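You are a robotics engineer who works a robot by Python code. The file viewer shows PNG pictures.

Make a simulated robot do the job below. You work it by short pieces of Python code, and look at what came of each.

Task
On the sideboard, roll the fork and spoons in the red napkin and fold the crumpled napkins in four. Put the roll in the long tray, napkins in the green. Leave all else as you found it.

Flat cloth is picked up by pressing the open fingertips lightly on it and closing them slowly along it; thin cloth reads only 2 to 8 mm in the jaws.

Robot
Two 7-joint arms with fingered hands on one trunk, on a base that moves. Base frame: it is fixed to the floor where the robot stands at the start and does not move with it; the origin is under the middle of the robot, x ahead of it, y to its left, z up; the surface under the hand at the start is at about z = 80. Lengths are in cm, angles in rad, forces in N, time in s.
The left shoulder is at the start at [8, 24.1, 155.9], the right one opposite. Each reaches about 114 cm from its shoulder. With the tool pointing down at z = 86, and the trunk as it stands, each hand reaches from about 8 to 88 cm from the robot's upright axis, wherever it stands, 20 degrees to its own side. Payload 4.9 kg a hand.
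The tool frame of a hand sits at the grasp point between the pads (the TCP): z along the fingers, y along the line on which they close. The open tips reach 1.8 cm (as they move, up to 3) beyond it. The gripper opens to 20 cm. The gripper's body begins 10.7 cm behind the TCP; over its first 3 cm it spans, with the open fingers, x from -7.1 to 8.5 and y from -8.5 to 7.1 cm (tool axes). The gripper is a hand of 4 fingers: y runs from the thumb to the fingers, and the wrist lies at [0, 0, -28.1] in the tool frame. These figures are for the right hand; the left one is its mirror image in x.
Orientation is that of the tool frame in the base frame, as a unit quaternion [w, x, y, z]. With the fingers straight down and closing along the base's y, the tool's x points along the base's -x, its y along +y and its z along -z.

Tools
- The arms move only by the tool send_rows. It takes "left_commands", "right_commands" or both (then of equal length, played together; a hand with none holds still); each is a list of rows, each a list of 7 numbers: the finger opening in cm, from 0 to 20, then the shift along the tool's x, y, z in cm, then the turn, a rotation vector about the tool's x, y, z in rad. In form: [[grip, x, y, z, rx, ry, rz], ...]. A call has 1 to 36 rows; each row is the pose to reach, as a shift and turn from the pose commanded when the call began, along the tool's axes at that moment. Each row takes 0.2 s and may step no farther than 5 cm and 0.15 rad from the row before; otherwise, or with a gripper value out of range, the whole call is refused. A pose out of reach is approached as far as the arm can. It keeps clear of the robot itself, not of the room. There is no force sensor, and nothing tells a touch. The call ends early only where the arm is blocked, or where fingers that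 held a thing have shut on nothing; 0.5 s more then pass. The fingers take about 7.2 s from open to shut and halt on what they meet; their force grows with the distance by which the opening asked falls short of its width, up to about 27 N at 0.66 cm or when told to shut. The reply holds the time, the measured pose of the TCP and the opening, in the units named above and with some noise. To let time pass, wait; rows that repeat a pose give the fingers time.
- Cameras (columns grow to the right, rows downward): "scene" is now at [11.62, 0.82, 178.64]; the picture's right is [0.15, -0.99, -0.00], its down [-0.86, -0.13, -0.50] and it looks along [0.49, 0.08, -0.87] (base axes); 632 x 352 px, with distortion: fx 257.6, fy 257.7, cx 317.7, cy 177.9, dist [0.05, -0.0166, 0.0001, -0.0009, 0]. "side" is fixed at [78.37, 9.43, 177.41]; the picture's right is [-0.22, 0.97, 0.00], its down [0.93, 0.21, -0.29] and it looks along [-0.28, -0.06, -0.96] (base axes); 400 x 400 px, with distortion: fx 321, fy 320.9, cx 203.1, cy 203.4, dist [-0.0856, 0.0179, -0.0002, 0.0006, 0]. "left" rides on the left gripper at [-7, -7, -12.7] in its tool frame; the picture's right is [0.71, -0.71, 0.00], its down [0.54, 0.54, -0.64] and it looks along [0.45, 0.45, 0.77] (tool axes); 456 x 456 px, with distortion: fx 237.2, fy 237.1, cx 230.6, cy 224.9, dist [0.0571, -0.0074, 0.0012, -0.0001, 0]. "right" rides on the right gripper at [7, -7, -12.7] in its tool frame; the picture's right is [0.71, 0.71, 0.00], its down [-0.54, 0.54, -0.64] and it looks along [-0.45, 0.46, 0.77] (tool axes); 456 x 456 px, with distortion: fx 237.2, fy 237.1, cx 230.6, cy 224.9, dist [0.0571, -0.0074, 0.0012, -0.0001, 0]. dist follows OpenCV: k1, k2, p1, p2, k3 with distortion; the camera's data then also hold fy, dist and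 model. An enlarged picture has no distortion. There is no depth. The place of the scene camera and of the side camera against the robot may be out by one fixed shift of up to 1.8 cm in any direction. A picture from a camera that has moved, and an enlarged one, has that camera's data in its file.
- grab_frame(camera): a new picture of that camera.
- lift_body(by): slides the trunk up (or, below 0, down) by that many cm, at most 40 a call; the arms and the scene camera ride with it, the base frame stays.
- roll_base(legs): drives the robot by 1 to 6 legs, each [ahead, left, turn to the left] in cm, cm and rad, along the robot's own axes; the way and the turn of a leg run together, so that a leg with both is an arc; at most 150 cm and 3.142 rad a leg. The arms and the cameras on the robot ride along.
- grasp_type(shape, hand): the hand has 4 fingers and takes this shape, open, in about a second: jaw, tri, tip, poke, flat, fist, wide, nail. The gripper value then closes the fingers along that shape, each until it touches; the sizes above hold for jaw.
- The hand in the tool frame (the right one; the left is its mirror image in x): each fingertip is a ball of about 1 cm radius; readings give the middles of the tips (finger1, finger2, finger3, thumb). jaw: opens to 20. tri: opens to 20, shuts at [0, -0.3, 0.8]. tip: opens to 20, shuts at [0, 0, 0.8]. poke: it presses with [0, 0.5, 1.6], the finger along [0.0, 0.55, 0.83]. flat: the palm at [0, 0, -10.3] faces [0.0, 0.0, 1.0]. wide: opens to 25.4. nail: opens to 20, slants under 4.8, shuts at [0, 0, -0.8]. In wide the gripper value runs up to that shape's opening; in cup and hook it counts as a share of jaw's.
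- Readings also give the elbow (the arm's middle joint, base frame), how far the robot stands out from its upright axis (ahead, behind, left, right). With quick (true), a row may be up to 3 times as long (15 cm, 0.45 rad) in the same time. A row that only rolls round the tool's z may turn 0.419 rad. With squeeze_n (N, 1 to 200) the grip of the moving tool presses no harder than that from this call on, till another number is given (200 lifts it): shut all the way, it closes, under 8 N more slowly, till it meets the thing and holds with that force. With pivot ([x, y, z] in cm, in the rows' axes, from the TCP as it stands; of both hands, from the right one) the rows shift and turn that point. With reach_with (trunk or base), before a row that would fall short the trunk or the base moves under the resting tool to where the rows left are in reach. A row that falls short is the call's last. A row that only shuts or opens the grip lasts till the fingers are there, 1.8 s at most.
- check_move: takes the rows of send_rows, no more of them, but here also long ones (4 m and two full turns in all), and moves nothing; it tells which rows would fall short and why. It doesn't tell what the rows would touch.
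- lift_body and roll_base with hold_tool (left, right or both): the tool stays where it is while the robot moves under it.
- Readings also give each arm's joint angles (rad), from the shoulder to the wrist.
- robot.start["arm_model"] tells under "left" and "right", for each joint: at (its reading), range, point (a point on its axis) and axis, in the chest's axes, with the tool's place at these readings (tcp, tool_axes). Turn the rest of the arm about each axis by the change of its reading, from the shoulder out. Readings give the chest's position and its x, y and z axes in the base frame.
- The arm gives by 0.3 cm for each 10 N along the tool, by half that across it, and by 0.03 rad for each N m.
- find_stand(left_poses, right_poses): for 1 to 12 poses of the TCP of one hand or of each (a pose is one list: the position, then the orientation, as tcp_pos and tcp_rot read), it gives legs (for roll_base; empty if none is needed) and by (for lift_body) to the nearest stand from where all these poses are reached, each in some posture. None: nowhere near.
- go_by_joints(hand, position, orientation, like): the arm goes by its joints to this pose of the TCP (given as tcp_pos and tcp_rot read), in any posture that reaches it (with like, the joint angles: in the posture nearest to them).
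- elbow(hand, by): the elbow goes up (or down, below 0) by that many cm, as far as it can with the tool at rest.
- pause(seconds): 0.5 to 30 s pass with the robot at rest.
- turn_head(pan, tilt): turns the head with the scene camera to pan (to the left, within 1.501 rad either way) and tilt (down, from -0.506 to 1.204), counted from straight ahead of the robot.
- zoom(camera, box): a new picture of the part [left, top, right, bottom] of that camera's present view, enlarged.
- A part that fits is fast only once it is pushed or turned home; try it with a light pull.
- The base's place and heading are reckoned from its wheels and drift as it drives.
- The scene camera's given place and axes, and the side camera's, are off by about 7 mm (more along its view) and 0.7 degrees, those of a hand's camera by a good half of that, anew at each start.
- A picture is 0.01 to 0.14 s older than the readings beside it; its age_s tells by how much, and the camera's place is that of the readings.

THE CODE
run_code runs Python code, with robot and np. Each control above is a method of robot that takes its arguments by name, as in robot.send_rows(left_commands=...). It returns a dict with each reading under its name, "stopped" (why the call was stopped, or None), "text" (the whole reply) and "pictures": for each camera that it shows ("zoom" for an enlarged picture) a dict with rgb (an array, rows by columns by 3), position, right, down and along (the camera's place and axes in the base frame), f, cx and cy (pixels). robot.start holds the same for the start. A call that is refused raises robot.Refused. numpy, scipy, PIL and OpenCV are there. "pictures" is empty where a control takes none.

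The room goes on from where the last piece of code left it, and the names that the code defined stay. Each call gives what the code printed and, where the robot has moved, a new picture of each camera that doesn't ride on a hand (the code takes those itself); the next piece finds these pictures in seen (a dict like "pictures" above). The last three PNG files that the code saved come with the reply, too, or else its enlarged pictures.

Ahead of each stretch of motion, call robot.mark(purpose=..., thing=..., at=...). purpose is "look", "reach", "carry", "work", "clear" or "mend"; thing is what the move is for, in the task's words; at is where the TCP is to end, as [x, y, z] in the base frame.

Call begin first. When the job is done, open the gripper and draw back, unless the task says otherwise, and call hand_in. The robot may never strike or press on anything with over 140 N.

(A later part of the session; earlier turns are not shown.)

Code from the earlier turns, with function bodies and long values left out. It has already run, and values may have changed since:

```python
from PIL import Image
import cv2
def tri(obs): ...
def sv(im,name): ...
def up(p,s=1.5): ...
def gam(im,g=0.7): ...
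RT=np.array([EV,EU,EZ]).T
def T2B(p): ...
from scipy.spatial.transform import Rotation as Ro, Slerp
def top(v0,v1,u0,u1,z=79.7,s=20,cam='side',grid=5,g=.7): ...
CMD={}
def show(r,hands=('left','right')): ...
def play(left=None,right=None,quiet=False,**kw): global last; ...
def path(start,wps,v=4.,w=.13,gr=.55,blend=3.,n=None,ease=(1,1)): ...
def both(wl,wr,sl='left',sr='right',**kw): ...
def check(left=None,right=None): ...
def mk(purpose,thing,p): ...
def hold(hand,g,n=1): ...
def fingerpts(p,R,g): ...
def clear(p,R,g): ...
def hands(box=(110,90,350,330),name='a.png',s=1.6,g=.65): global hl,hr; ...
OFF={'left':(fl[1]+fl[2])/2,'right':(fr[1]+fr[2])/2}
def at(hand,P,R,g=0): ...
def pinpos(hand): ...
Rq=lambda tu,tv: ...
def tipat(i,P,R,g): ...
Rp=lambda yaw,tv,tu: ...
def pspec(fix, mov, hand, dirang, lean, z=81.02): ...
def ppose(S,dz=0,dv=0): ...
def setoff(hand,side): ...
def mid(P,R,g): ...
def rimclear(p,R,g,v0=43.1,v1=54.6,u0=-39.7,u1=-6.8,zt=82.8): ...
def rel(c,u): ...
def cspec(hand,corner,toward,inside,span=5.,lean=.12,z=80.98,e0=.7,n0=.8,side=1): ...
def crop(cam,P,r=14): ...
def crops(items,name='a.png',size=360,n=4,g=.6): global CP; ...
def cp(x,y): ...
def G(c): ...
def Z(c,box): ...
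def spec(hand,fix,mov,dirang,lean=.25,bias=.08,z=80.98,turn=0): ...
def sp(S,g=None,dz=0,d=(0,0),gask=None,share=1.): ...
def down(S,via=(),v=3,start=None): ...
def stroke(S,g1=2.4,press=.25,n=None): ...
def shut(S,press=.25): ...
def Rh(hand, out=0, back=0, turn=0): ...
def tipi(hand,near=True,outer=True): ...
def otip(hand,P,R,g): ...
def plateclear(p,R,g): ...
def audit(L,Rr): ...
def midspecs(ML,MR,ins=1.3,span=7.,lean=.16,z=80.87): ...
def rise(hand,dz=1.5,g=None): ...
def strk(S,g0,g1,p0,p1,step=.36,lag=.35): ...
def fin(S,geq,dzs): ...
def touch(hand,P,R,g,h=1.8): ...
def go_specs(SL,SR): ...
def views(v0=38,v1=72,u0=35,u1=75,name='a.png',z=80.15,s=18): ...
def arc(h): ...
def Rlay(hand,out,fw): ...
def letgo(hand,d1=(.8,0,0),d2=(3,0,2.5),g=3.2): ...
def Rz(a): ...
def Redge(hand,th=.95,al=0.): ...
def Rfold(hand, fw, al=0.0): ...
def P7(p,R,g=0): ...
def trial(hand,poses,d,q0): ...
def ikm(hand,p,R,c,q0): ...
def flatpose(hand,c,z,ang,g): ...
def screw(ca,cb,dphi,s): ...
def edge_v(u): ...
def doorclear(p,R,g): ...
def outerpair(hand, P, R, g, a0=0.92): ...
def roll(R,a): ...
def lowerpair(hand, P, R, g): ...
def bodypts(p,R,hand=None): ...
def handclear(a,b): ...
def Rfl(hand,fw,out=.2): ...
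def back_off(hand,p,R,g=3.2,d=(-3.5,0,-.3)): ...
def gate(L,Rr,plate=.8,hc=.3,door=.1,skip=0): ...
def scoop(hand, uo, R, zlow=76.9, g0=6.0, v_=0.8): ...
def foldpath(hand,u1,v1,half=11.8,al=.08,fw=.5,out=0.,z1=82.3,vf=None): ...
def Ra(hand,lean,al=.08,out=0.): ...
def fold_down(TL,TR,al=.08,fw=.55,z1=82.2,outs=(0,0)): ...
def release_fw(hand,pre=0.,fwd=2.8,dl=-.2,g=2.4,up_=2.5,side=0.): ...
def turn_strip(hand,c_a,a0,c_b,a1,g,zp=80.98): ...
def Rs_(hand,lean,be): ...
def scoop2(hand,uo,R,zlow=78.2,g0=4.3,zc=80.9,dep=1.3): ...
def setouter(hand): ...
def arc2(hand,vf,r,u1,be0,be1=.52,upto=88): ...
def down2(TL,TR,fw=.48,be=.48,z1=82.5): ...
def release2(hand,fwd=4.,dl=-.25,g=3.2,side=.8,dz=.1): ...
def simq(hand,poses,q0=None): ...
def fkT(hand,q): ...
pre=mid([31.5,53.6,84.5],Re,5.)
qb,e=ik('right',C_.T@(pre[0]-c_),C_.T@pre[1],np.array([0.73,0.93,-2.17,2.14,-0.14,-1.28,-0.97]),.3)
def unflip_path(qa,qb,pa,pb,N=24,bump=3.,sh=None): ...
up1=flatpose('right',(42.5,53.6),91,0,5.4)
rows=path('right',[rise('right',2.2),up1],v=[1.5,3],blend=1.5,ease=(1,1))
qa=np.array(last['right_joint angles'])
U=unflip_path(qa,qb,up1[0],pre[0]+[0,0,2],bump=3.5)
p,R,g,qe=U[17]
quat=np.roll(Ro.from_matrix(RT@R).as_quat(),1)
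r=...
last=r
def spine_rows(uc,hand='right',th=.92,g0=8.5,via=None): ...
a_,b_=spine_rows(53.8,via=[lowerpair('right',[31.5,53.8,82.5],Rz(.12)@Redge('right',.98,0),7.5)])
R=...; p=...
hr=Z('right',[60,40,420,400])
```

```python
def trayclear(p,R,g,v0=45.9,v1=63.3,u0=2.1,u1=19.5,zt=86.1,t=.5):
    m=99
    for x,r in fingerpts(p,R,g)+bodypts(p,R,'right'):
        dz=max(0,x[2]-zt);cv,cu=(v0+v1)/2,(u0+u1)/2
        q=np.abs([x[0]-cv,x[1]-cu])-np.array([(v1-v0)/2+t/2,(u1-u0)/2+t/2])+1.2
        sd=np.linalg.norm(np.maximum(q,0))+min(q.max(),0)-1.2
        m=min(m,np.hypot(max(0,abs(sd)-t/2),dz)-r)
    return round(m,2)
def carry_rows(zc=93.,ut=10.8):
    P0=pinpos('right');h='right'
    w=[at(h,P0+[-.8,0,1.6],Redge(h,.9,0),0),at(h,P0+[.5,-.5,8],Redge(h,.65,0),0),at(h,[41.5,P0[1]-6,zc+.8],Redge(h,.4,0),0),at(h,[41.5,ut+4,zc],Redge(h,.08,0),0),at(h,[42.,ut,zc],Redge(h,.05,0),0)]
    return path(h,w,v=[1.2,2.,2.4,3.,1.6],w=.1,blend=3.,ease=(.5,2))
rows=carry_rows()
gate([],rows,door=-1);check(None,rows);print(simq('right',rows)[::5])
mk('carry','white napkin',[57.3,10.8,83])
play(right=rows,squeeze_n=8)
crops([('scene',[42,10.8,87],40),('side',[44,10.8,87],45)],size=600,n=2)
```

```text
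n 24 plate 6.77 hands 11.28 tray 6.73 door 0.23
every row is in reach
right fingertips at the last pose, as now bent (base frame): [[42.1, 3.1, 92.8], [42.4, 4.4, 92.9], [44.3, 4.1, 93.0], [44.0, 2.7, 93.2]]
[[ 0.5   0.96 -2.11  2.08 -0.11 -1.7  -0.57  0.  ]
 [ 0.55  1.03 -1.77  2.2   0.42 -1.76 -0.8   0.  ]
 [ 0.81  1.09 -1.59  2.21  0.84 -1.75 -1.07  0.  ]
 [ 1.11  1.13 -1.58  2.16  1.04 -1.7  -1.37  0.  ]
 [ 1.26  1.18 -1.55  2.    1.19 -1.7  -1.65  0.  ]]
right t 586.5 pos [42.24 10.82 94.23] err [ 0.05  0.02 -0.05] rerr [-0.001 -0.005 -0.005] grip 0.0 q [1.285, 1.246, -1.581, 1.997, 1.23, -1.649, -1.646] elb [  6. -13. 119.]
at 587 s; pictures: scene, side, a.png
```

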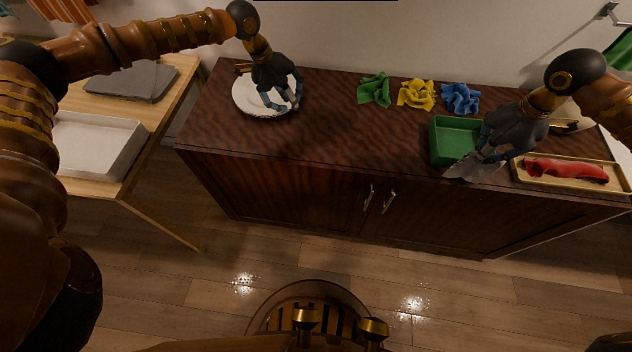

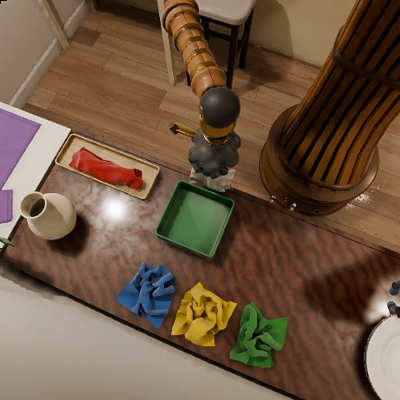

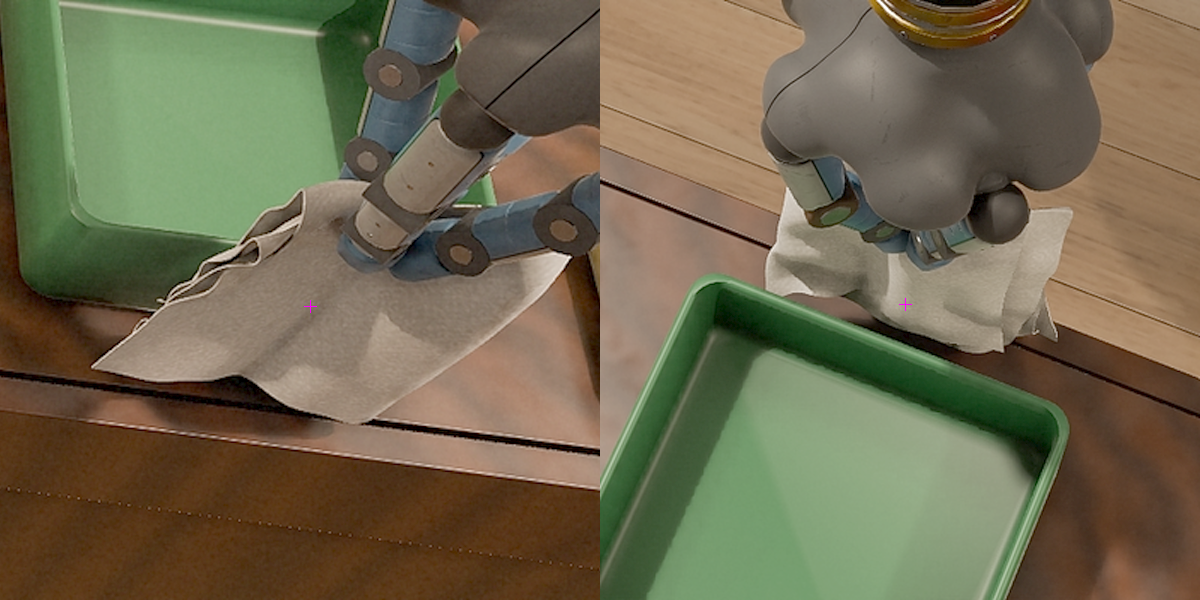

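```python
def lay_rows(zf,ve=57.6,ut=10.8,le=.08):
    h='right'
    w=[at(h,[48,ut,92.3],Redge(h,-.05,0),0),at(h,[53.5,ut,max(89,zf+4.5)],Redge(h,-.1,0),0),at(h,[ve-.9,ut,zf+2.6],Redge(h,0,0),0),at(h,[ve,ut,zf],Redge(h,le,0),0)]
    return path(h,w,v=[1.6,1.6,1.2,.8],w=.08,blend=2.,ease=(1,1.5))
rows=lay_rows(82.6)
print([trayclear(*r) for r in rows]);check(None,rows)
```

```text
[np.float64(6.65), np.float64(6.27), np.float64(6.01), np.float64(5.83), np.float64(5.68), np.float64(5.61), np.float64(5.74), np.float64(6.17), np.float64(6.52), np.float64(6.18), np.float64(5.09), np.float64(4.01), np.float64(3.0), np.float64(2.4), np.float64(1.89), np.float64(1.49), np.float64(1.27), np.float64(1.19)]
every row is in reach
right fingertips at the last pose, as now bent (base frame): [[57.5, 0.3, 82.4], [57.9, 1.8, 82.5], [59.7, 1.4, 82.6], [59.4, 0.1, 82.8]]
at 587 s; pictures: scene, side
```

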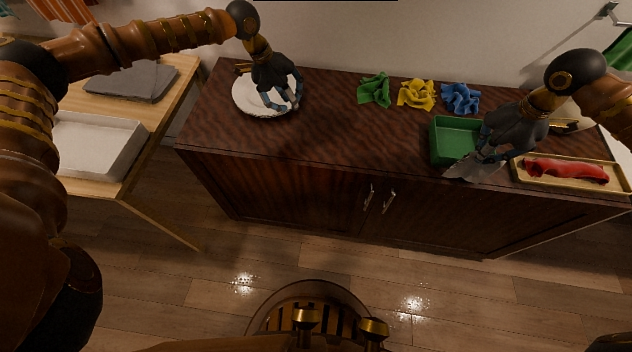

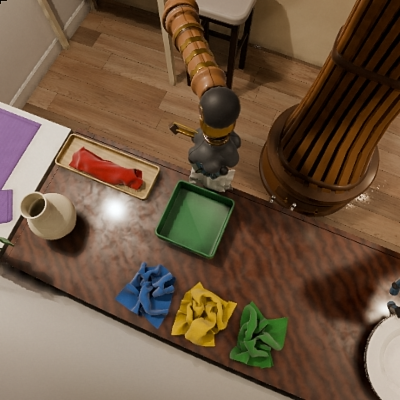

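```python
play(right=rows,squeeze_n=8)
hr=Z('right',[60,40,420,400])
crops([('scene',[54,10.8,83],32),('side',[54,10.8,83],45)],size=600,n=2,name='b.png')
sv(np.hstack([np.array(Image.open('b.png')),cv2.resize(gam(up(hr,1.2),.7),(600,600))]),'b.png')
```

```text
right t 590.9 pos [57.75 10.86 83.97] err [-0.    0.06  0.08] rerr [ 0.003  0.    -0.004] grip 0.0 q [0.977, 1.187, -1.581, 1.443, 1.154, -1.44, -1.855] elb [ 17.  -5. 116.]
at 591 s; pictures: scene, side, b.png
```

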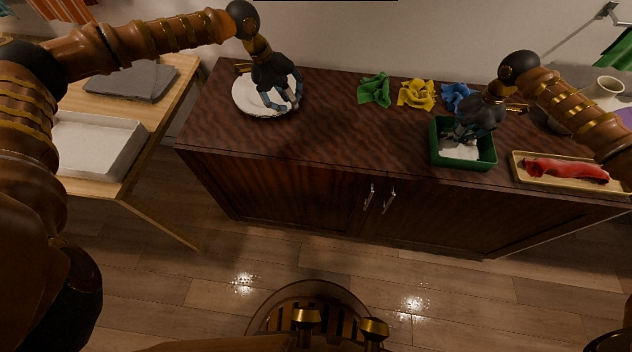

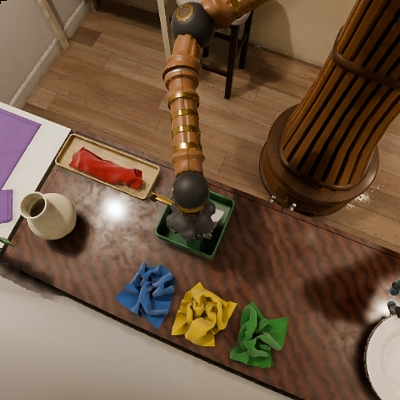

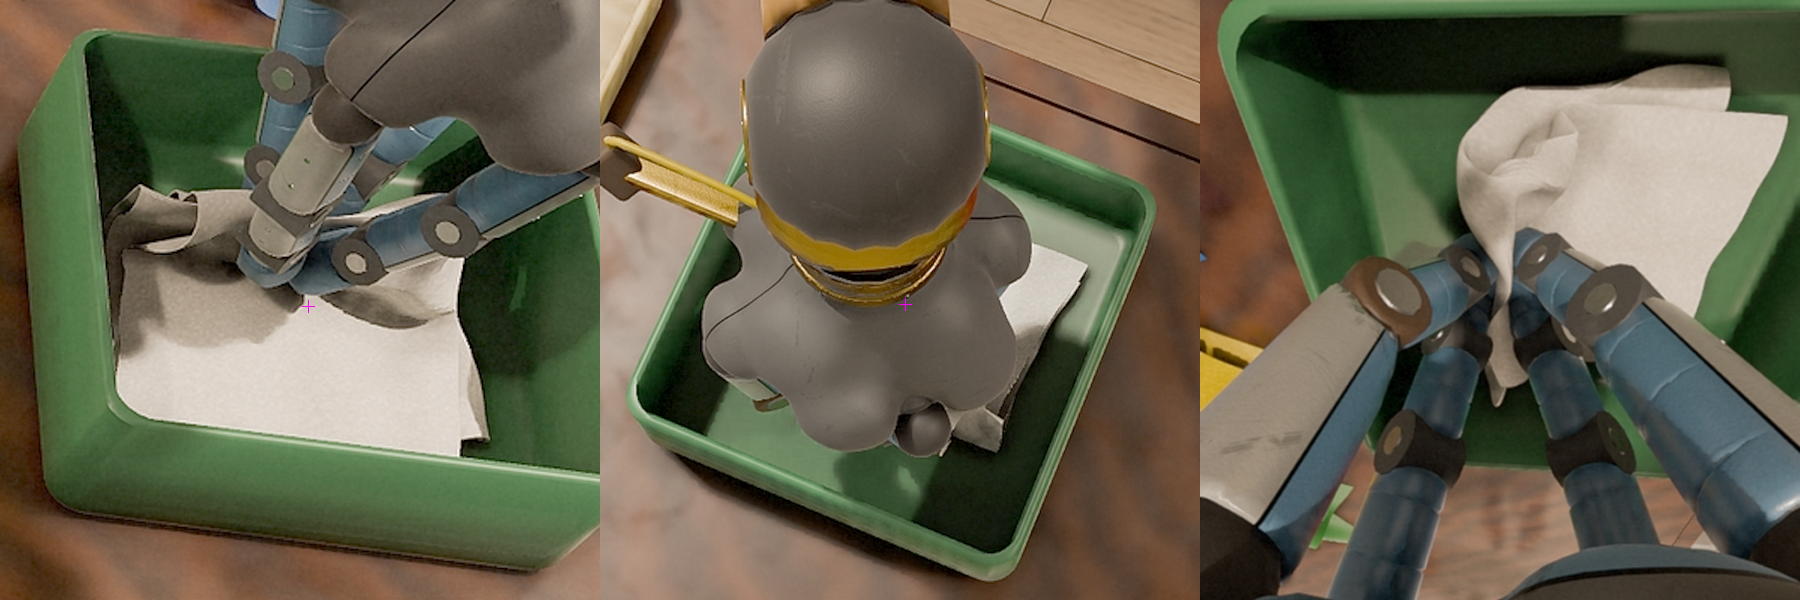

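```python
def tray_release(dz=.6,ut=10.8):
    h='right';P0=pinpos(h);z=P0[2]+dz
    a=path(h,[at(h,[58.9,ut,z],Redge(h,.27,0),0)],v=.6,w=.08,ease=(.5,0))
    b=[at(h,[58.9+.25*i,ut,z],Redge(h,.27+.07*i,0),2.4) for i in(1,2,3)]
    c=path(b[-1],[at(h,[60.2,ut,z+.2],Redge(h,.62,0),2.4),at(h,[60.6,ut,z+3.6],Redge(h,.62,0),2.4),at(h,[61,ut+3,92],Redge(h,.45,0),2.4)],v=[.5,1.2,2],w=.09,blend=.8,ease=(0,1))
    return a,b,c
a_,b_,c_2=tray_release()
print([float(trayclear(*r)) for r in a_+b_+c_2],[float(clear(*r)[2]) for r in a_+b_+c_2])
```

```text
[1.22, 1.24, 1.16, 0.5, 0.56, 0.61, 0.64, 0.66, 0.74, 1.1, 2.02, 3.35, 4.65, 5.53, 5.83] [82.13, 82.33, 82.53, 82.21, 82.11, 82.02, 82.02, 82.43, 83.54, 84.66, 85.99, 87.65, 89.3, 90.47, 90.86]
at 591 s; pictures: none, as the robot has not moved
```

```python
def tray_release(dz=1.4,ut=10.8):
    h='right';P0=pinpos(h);z=P0[2]+dz
    a=path(h,[at(h,[58.9,ut,z],Redge(h,.12,0),0)],v=.7,w=.08,ease=(.5,0))
    b=[at(h,[58.9+.25*i,ut,z],Redge(h,.12+.06*i,0),2.6) for i in(1,2,3)]
    c=path(b[-1],[at(h,[60.6,ut,z+.3],Redge(h,.5,0),2.6),at(h,[61.3,ut,z+3.4],Redge(h,.5,0),2.6),at(h,[62,ut+6,93],Redge(h,.4,0),2.6)],v=[.5,1.2,2.4],w=.09,blend=.8,ease=(0,1))
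    return a,b,c
a_,b_,c_2=tray_release()
tc=[float(trayclear(*r)) for r in a_+b_+c_2];print(tc)
assert min(tc)>.45
play(right=a_,squeeze_n=8,quiet=True)
mk('clear','white napkin',[62,17,93])
play(right=b_+c_2)
hr=Z('right',[60,40,420,400])
crops([('scene',[54,10.8,83],32),('side',[54,10.8,83],45)],size=600,n=2,name='b.png')
sv(np.hstack([np.array(Image.open('b.png')),cv2.resize(gam(up(hr,1.2),.7),(600,600))]),'b.png')
```

```text
[1.16, 1.07, 0.98, 0.87, 0.17, 0.2, 0.21, 0.2, 0.15, 0.14, 0.55, 1.44, 2.83, 3.95, 4.96, 5.61, 5.88]
Traceback (most recent call last):
  File "code246", line 10, in <module>
    assert min(tc)>.45
           ^^^^^^^^^^^
AssertionError
at 591 s; pictures: none, as the robot has not moved
```

```python
def tray_release(dz=1.4,ut=10.8,vp=58.6):
    h='right';P0=pinpos(h);z=P0[2]+dz
    a=path(h,[at(h,[vp,ut,z],Redge(h,.15,0),0)],v=.7,w=.08,ease=(.5,0))
    b=[at(h,[vp+.25*i,ut,z],Redge(h,.15+.06*i,0),2.6) for i in(1,2,3)]
    c=path(b[-1],[at(h,[vp+1.6,ut,z+.3],Redge(h,.53,0),2.6),at(h,[vp+2.5,ut,z+3.4],Redge(h,.53,0),2.6),at(h,[62,ut+6,93],Redge(h,.4,0),2.6)],v=[.5,1.2,2.4],w=.09,blend=.8,ease=(0,1))
    return a,b,c
a_,b_,c_2=tray_release()
tc=[float(trayclear(*r)) for r in a_+b_+c_2];print(tc)
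assert min(tc)>.45
play(right=a_,squeeze_n=8,quiet=True)
mk('clear','white napkin',[62,17,93])
play(right=b_+c_2)
hr=Z('right',[60,40,420,400])
crops([('scene',[54,10.8,83],32),('side',[54,10.8,83],45)],size=600,n=2,name='b.png')
sv(np.hstack([np.array(Image.open('b.png')),cv2.resize(gam(up(hr,1.2),.7),(600,600))]),'b.png')
```

```text
[1.22, 1.26, 1.26, 0.54, 0.57, 0.58, 0.6, 0.59, 0.53, 0.78, 1.55, 2.86, 3.98, 4.94, 5.61, 5.88]
right t 595.0 pos [61.72 16.81 94.28] err [-0.02  0.02  0.01] rerr [ 0.     0.001 -0.001] grip 2.5 q [1.012, 1.227, -1.527, 1.724, 0.972, -1.354, -1.637] elb [ 16.  -7. 118.]
at 595 s; pictures: scene, side, b.png
```

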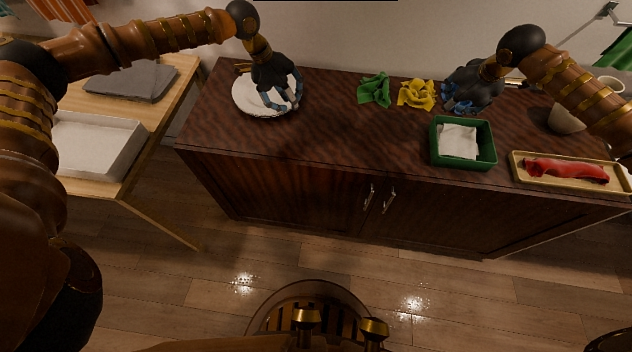

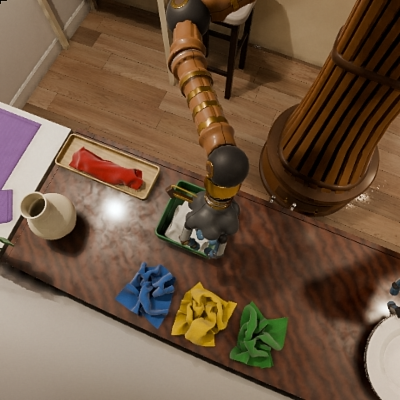

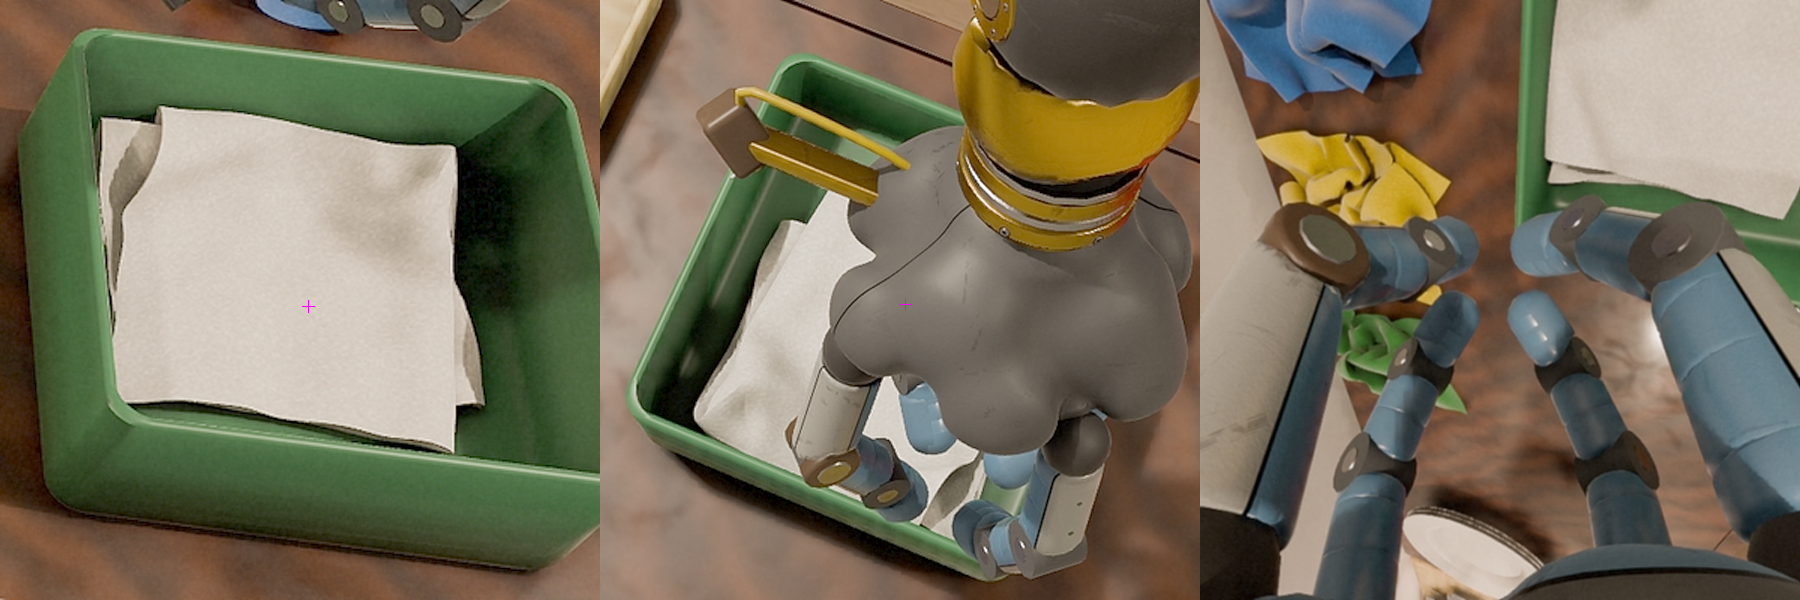

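```python
views(66,90,30,52,s=34,z=80.3)
crops([('scene',[78,41,81.5],22),('side',[78,41,81.5],38)],size=800,n=2,name='b.png')
```

```text
at 595 s; pictures: a.png, b.png
```

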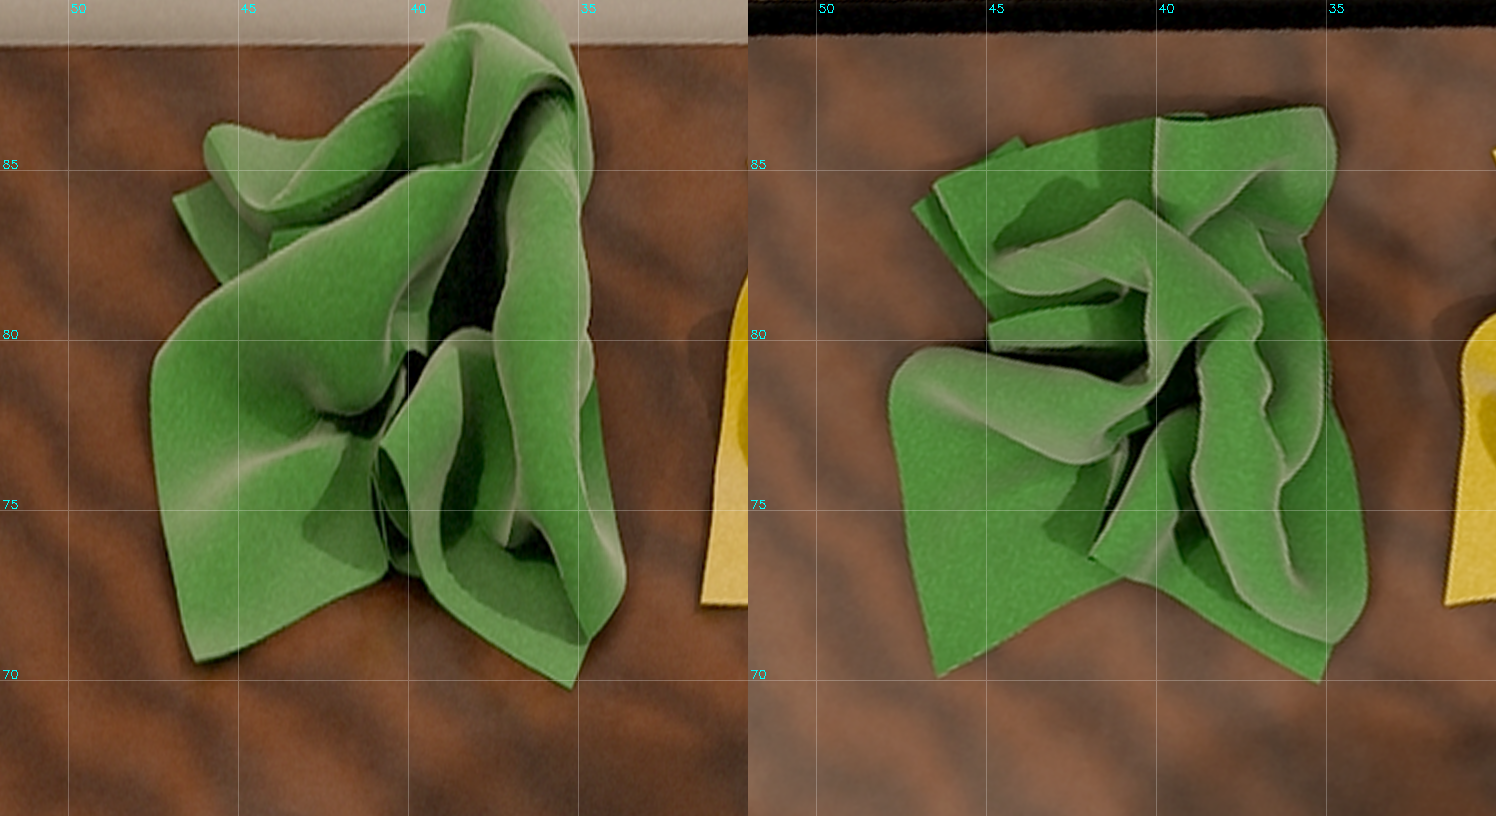

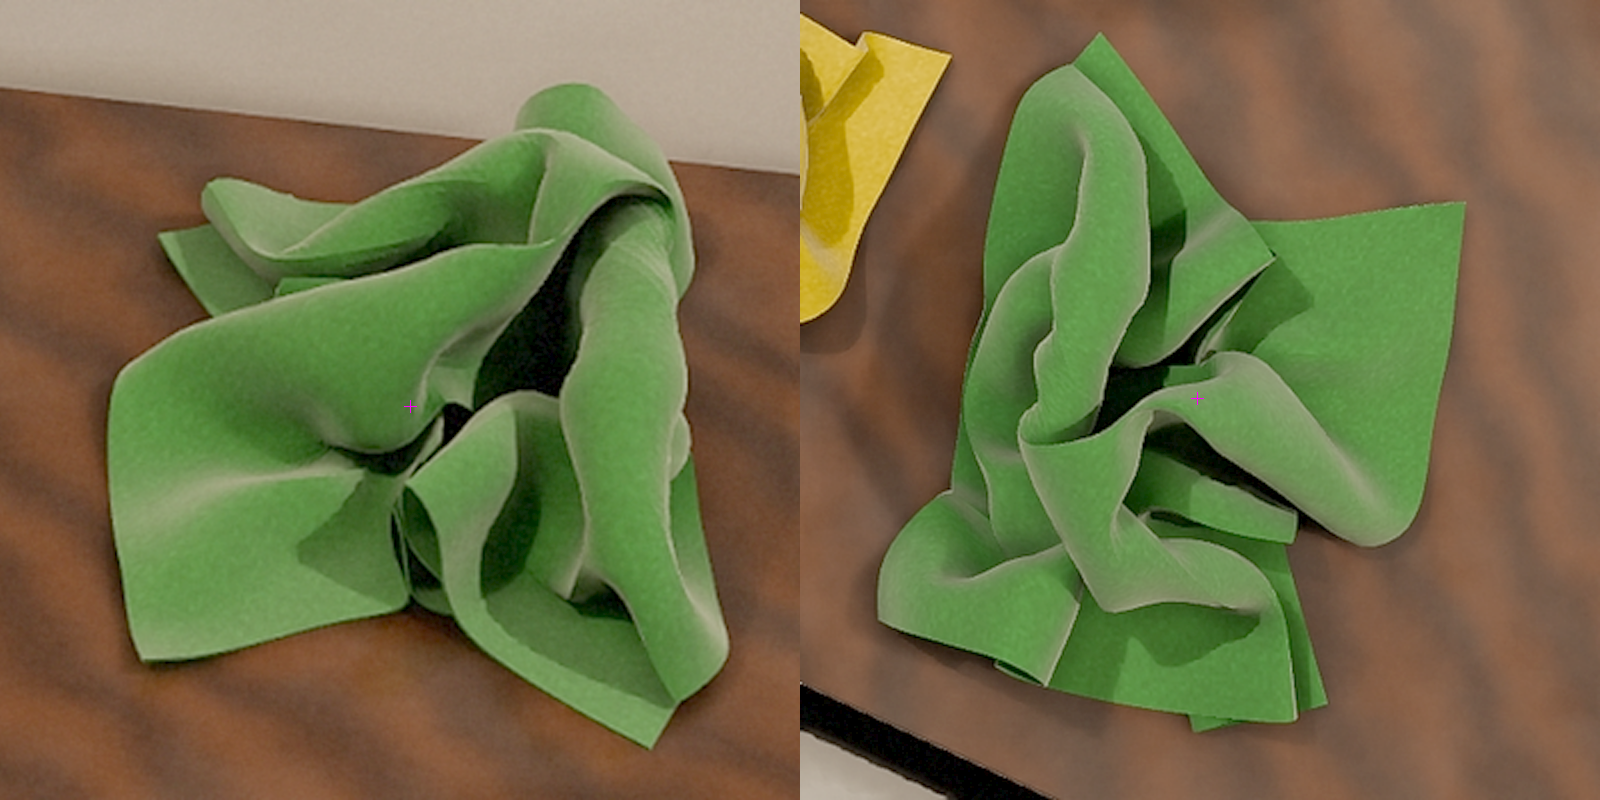

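```python
for nm,a,b in[('NL',(143,660),(1466,202)),('NR',(653,748),(1100,33)),('fold',(678,702),(1073,65)),('hem',(407,483),(1277,257)),('FL',(158,233),(1327,705))]:
    print(nm,tri([cp(*a),cp(*b)]))
RL=Rh('left',.5,.25);RR=Rh('right',.36,.4);gL,gR=1.6,1.3
PL=np.array([71.5,45.7,80.75]);PR=np.array([71.15,36.1,80.75])
wl=[otip('left',[66,54,88],Rh('left',.42,.2),2.2)]+touch('left',PL,RL,gL,2.)
wr=[otip('right',[64.5,29,89],Rh('right',.25,.4),1.8),otip('right',PR+[-2.6,0,2.2],RR,gR),otip('right',PR+[-.4,0,.7],RR,gR),otip('right',PR,RR,gR)]
L,Rr=both(wl,wr,v=[3.,2.5,1.,.5],blend=1.5)
audit(L,Rr);check(L,Rr)
print([handclear(a,b) for a,b in zip(L,Rr)][-6:])
for h,P in(('left',L[-1]),('right',Rr[-1])):
    F=fingerpts(*P);print(h,sorted([round(x[2]-r,2) for x,r in F])[:8],[F[i*25][0].round(1) for i in range(4)])
print(simq('left',L)[-1],simq('right',Rr)[-1])
```

```text
NL (array([70.11, 46.31, 80.74]), [0.06, 0.06])
NR (array([69.89, 35.18, 80.16]), [0.08, 0.08])
fold (array([71.04, 34.74, 80.45]), [0.08, 0.08])
hem (array([73.64, 41.31, 83.28]), [0.12, 0.12])
FL (array([83.87, 47.03, 80.61]), [0.1, 0.1])
n 16 plate 6.76 hands 0.89 green tray L/R 21.91 4.28 lowest 79.75 79.75
every row is in reach
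left fingertips at the last pose, as now bent (base frame): [[77.8, 33.6, 80.5], [76.9, 30.6, 82.2], [80.3, 29.9, 83.1], [81.3, 33.0, 81.4]]
right fingertips at the last pose, as now bent (base frame): [[75.8, 23.3, 80.4], [75.9, 26.3, 81.5], [78.7, 25.8, 82.7], [78.7, 22.8, 81.7]]
[3.41, 1.92, 1.12, 0.97, 0.91, 0.89]
left [np.float64(79.75), np.float64(79.78), np.float64(79.8), np.float64(79.83), np.float64(79.86), np.float64(79.89), np.float64(79.91), np.float64(79.94)] [array([73.7, 43.5, 82.6]), array([71.2, 43.5, 81.9]), array([71.5, 45.7, 80.8]), array([74. , 45.7, 81.4])]
right [np.float64(79.75), np.float64(79.78), np.float64(79.81), np.float64(79.84), np.float64(79.87), np.float64(79.9), np.float64(79.93), np.float64(79.96)] [array([71.2, 36.1, 80.8]), array([70.8, 38.3, 81.5]), array([73. , 38.3, 82.4]), array([73.3, 36.1, 81.7])]
[ 0.15  1.2  -1.5   0.74  1.63 -0.89 -1.99  0.  ] [ 0.6   1.05 -1.41  1.17  1.16 -0.98 -1.92  0.  ]
at 595 s; pictures: scene, side
```

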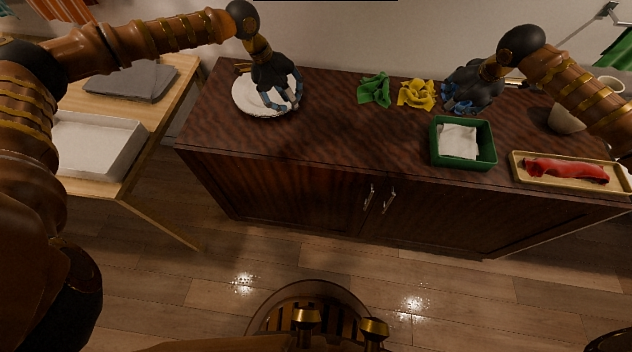

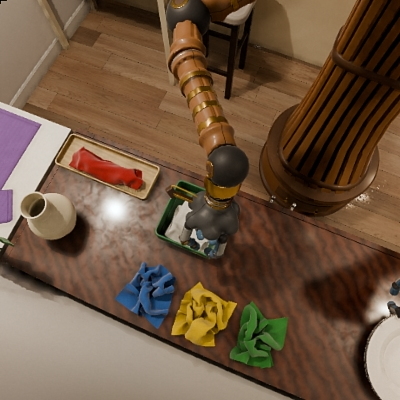

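```python
mk('reach','green napkin',PR)
play(L,Rr)
hands(box=(110,90,350,330),s=1.5)
```

```text
left t 598.6 pos [72.43 44.84 82.5 ] err [ 0.02 -0.13  0.16] rerr [-0.004  0.002 -0.004] grip 1.52 q [0.178, 1.189, -1.485, 0.791, 1.587, -0.897, -1.963] elb [ 31.  79. 117.]
right t 598.6 pos [71.78 36.87 82.33] err [ 0.01 -0.04  0.06] rerr [-0.003  0.002 -0.002] grip 1.29 q [0.611, 1.047, -1.407, 1.199, 1.136, -1.0, -1.892] elb [ 25.   8. 111.]
at 599 s; pictures: scene, side, a.png
```

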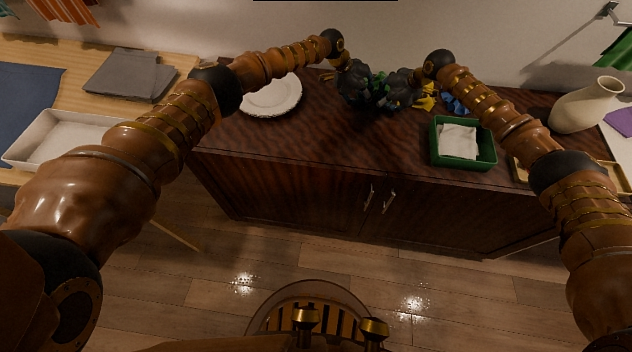

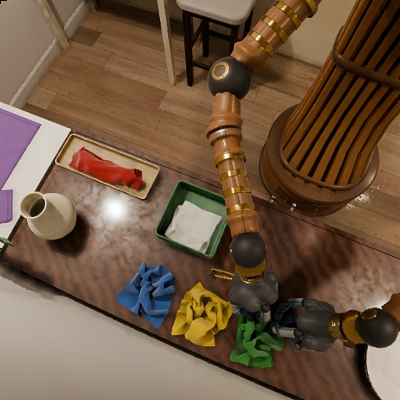

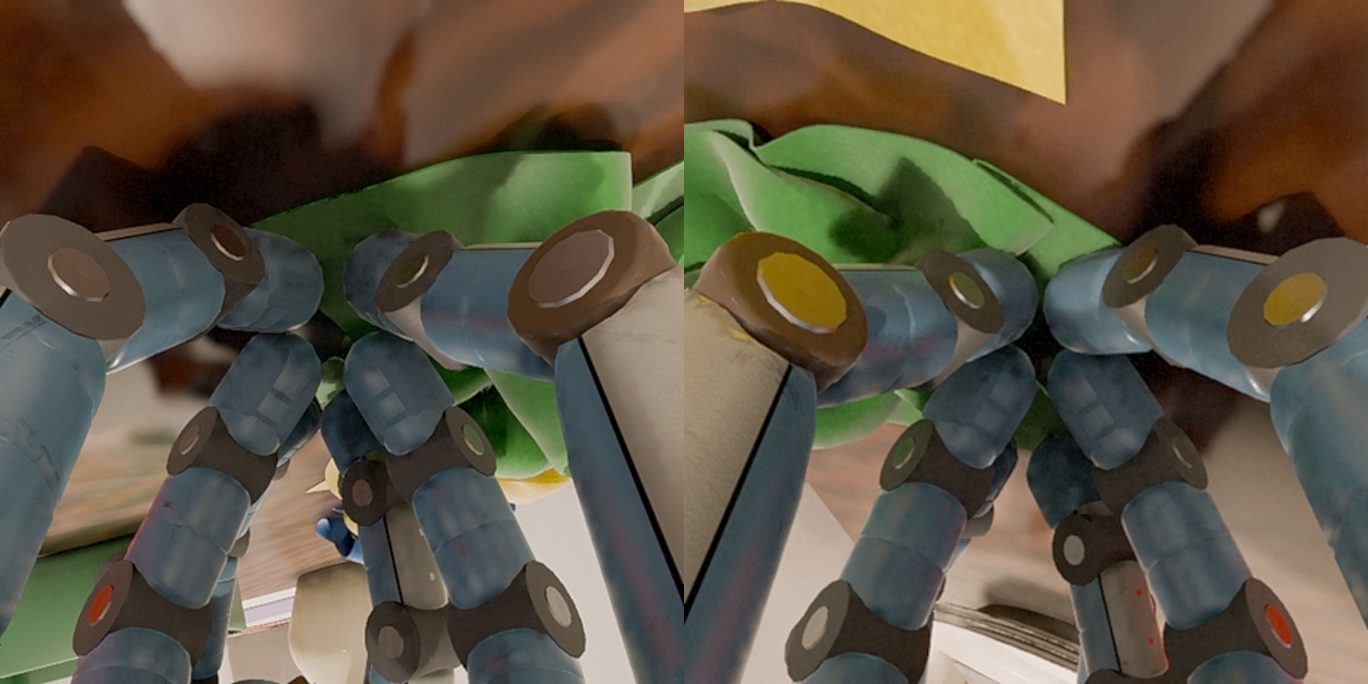

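```python
zp=80.75
wl=[otip('left',[60,54,zp],Rh('left',.42,.28),gL),otip('left',[51,61.5,zp],Rh('left',.3,.33),gL),otip('left',[43.2,65.1,zp],Rh('left',.25,.35),gL)]
wr=[otip('right',[60,39.5,zp],Rh('right',.33,.42),gR),otip('right',[51,41.2,zp],Rh('right',.28,.42),gR),otip('right',[43.2,41.8,zp],Rh('right',.25,.42),gR)]
L,Rr=both(wl,wr,v=1.7,blend=3,ease=(1.5,1.5))
gate(L,Rr);check(L,Rr)
mk('work','green napkin',[43.2,41.8,zp])
play(L,Rr)
views(36,76,33,73,s=18)
```

```text
n 24 plate 9.44 hands 0.96 tray 8.88 door 9
every row is in reach
left fingertips at the last pose, as now bent (base frame): [[53.5, 56.9, 80.8], [52.9, 54.5, 81.3], [55.3, 54.1, 82.2], [55.9, 56.5, 81.5]]
right fingertips at the last pose, as now bent (base frame): [[49.8, 34.1, 80.9], [49.8, 36.2, 81.3], [51.8, 35.8, 82.2], [51.7, 33.6, 81.7]]
left t 603.9 pos [43.9  64.03 82.42] err [-0.13 -0.04  0.21] rerr [-0.008  0.002 -0.007] grip 1.52 q [0.96, 1.255, -1.974, 2.056, 0.841, -1.021, -1.121] elb [ 16. 107. 118.]
right t 603.9 pos [43.89 42.84 82.42] err [0.06 0.11 0.22] rerr [-0.    -0.006  0.001] grip 1.29 q [1.021, 0.857, -1.806, 2.089, 0.583, -1.323, -1.299] elb [ 11.   1. 103.]
at 604 s; pictures: scene, side, a.png
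```

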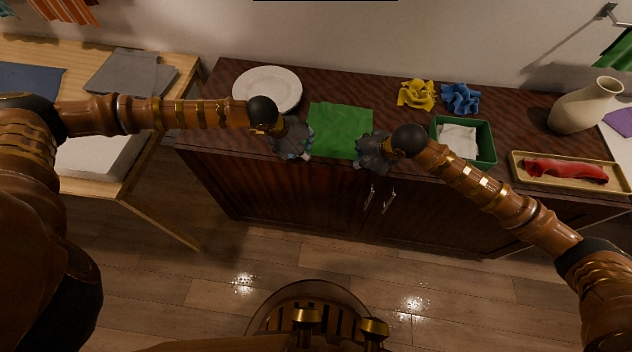

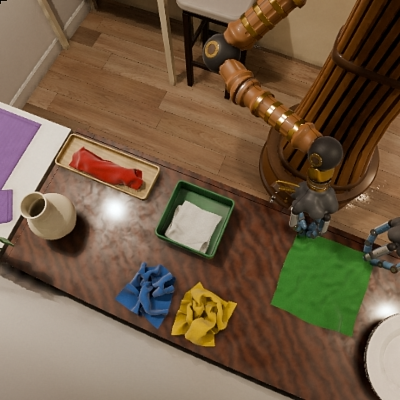

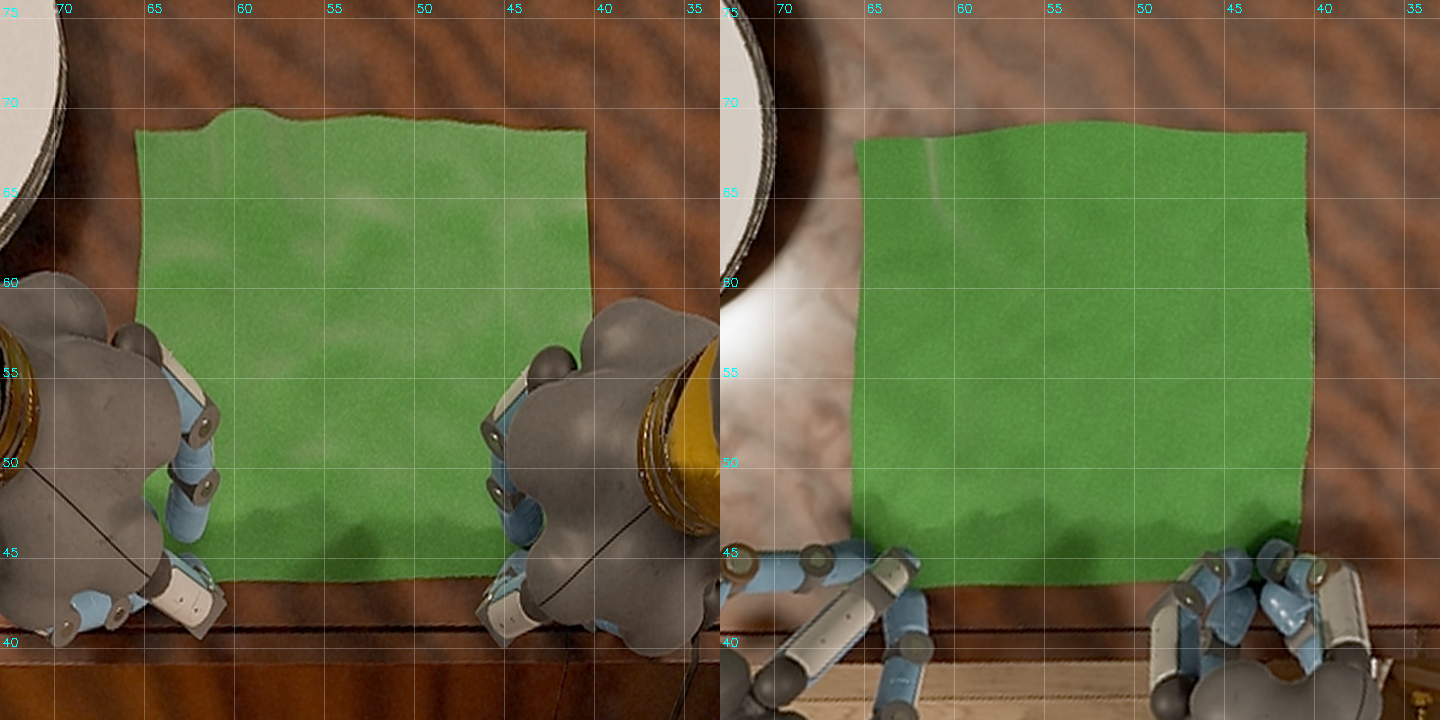

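```python
def slide_rows(vh,uL,uR,du,over=2.4,zp=80.78,g=2.,inset=2.2):
    # vh: v of the near hem (left,right); uL,uR: side edges
    W=[];S=[]
    for h,v0,u in(('left',vh[0],uL-inset),('right',vh[1],uR+inset)):
        R=Rh(h,.25,.33);dv=edge_v(u)-over-v0;P=np.array([42.3-dv,u,zp]);p0,R0,g0=CMD[h]
        W.append([(p0+[0,0,1.5],R0,g0),otip(h,P+[-.6,0,1.9],R,g),otip(h,P+[0,0,.45],R,g),otip(h,P,R,g)])
        S.append([otip(h,P+[dv,du,0],R,g)])
    a=both(W[0],W[1],v=[1.,1.8,1.,.45],blend=.9,ease=(.5,.5))
    b=both(S[0],S[1],sl=a[0][-1],sr=a[1][-1],v=1.4,ease=(1,1))
    return a[0]+b[0],a[1]+b[1]
def prepinch(uoL,uoR,sl='left',sr='right'):
    W=[]
    for h,uo,s in(('left',uoL,sl),('right',uoR,sr)):
        p0,R0,g0=CMD[h] if isinstance(s,str) else s
        W.append([(p0+[0,0,1.8],R0,g0),otip(h,[35,uo,83],Redge(h,.7,.08),4.5),otip(h,[33.4,uo,79.5],Redge(h,.88,.08),5.8),otip(h,[34.2,uo,77.3],Redge(h,.92,.08),6)])
    return both(W[0],W[1],sl=sl,sr=sr,v=[1.1,2.2,2,1.3],blend=1.5,ease=(.5,1))
L,Rr=slide_rows((43.4,43.7),65.5,40.3,1.1)
L2,R2=prepinch(65.4,42.7,L[-1],Rr[-1])
gate(L+L2,Rr+R2,door=-1);gate(L2[3:],R2[3:]);check(L+L2,Rr+R2)
```

```text
n 27 plate 9.89 hands 3.01 tray 15.7 door 1.32
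n 9 plate 18.37 hands 3.01 tray 18.57 door 1.32
every row is in reach
left fingertips at the last pose, as now bent (base frame): [[45.3, 56.9, 78.5], [44.6, 54.5, 78.5], [46.1, 54.2, 80.5], [46.8, 56.6, 80.4]]
right fingertips at the last pose, as now bent (base frame): [[42.0, 38.0, 78.6], [42.3, 40.2, 78.6], [43.6, 40.1, 80.4], [43.4, 37.8, 80.4]]
at 604 s; pictures: scene, side
```

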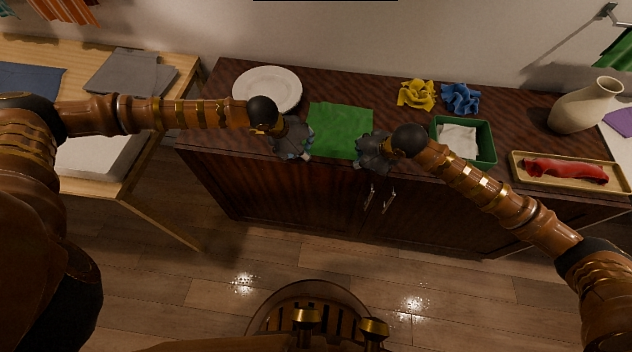

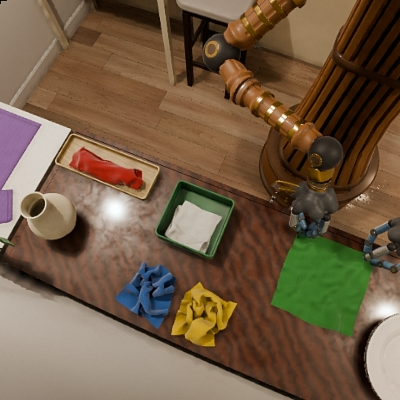

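```python
mk('work','green napkin',[42.3,43.6,80.8])
play(L,Rr)
views(32,68,35,73,s=19)
```

```text
left t 607.4 pos [43.19 63.25 82.39] err [-0.09  0.02  0.09] rerr [-0.01  -0.006  0.001] grip 1.91 q [0.955, 1.239, -1.969, 2.068, 0.836, -1.047, -1.103] elb [ 16. 107. 117.]
right t 607.4 pos [43.26 44.83 82.42] err [-0.02  0.06  0.12] rerr [-0.004  0.001  0.001] grip 2.03 q [0.934, 0.86, -1.742, 2.049, 0.679, -1.388, -1.278] elb [ 13.   2. 103.]
at 608 s; pictures: scene, side, a.png
```

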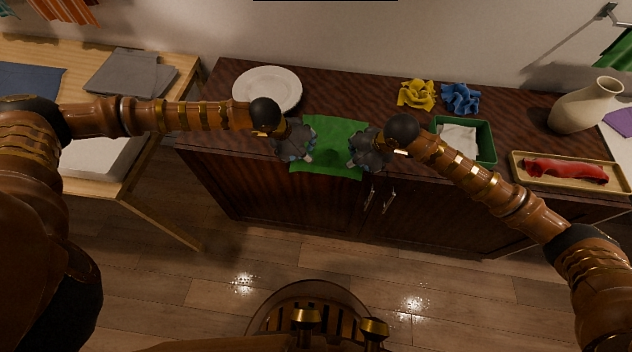

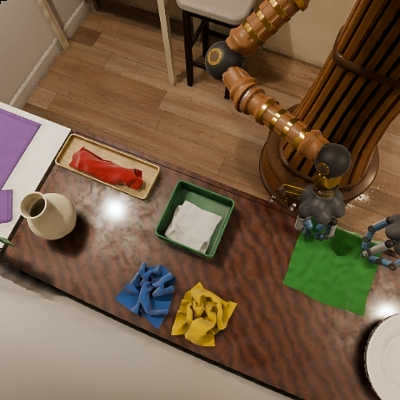

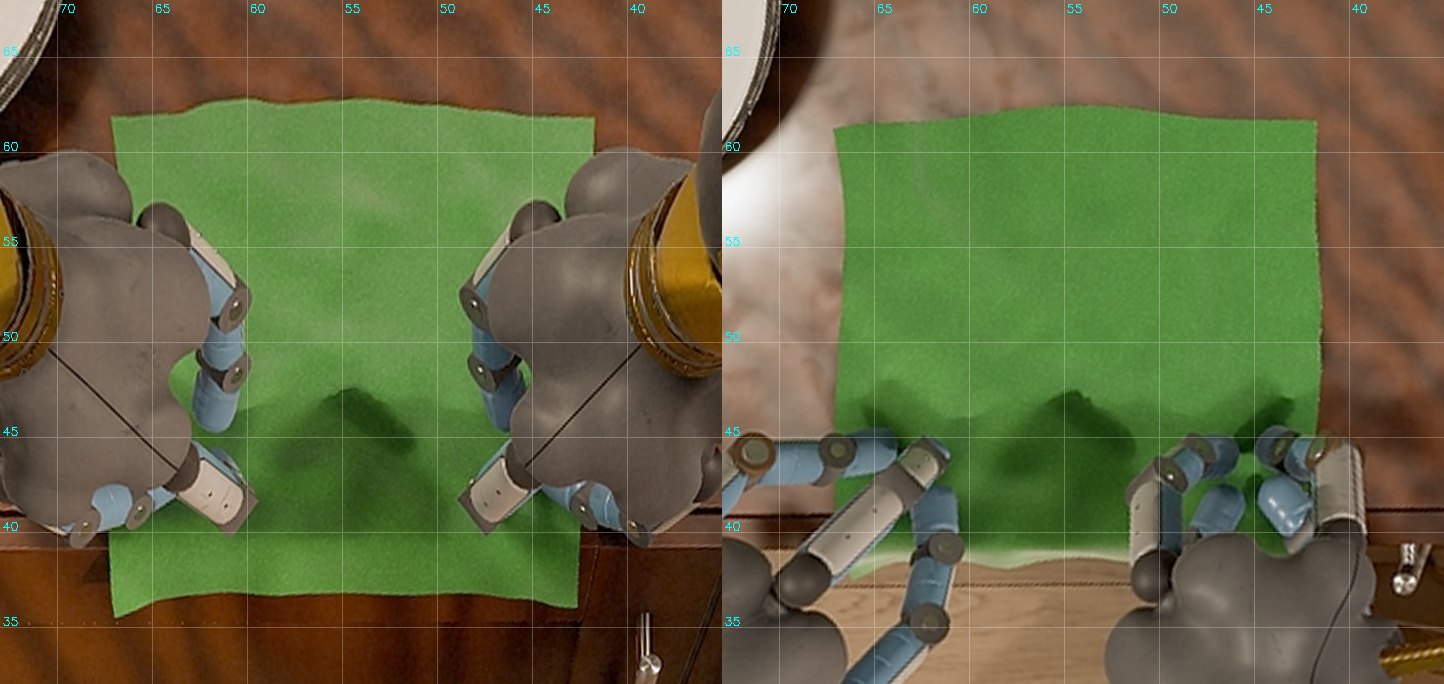

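```python
L2,R2=prepinch(65.9,43.2)
gate(L2[3:],R2[3:])
mk('reach','green napkin',[38.3,44,80.5])
play(L2,R2)
hands(box=(110,90,350,330),s=1.5)
crops([('scene',[38,66.5,78.5],9),('side',[38,66.5,78.5],15),('scene',[38,42.5,78.5],9),('side',[38,42.5,78.5],15)],name='b.png')
```

```text
n 9 plate 18.27 hands 3.01 tray 18.76 door 1.32
left t 611.0 pos [35.   63.01 80.  ] err [-0.05  0.02 -0.03] rerr [-0.005 -0.     0.003] grip 6.01 q [0.988, 1.059, -2.438, 2.269, -0.325, -1.419, -0.648] elb [ 12. 105. 108.]
right t 611.0 pos [35.1  46.15 80.01] err [ 0.05  0.05 -0.02] rerr [ 0.004 -0.    -0.002] grip 6.04 q [0.948, 0.836, -2.328, 2.21, -0.353, -1.513, -0.813] elb [ 11.   3. 101.]
at 611 s; pictures: scene, side, a.png, b.png
```

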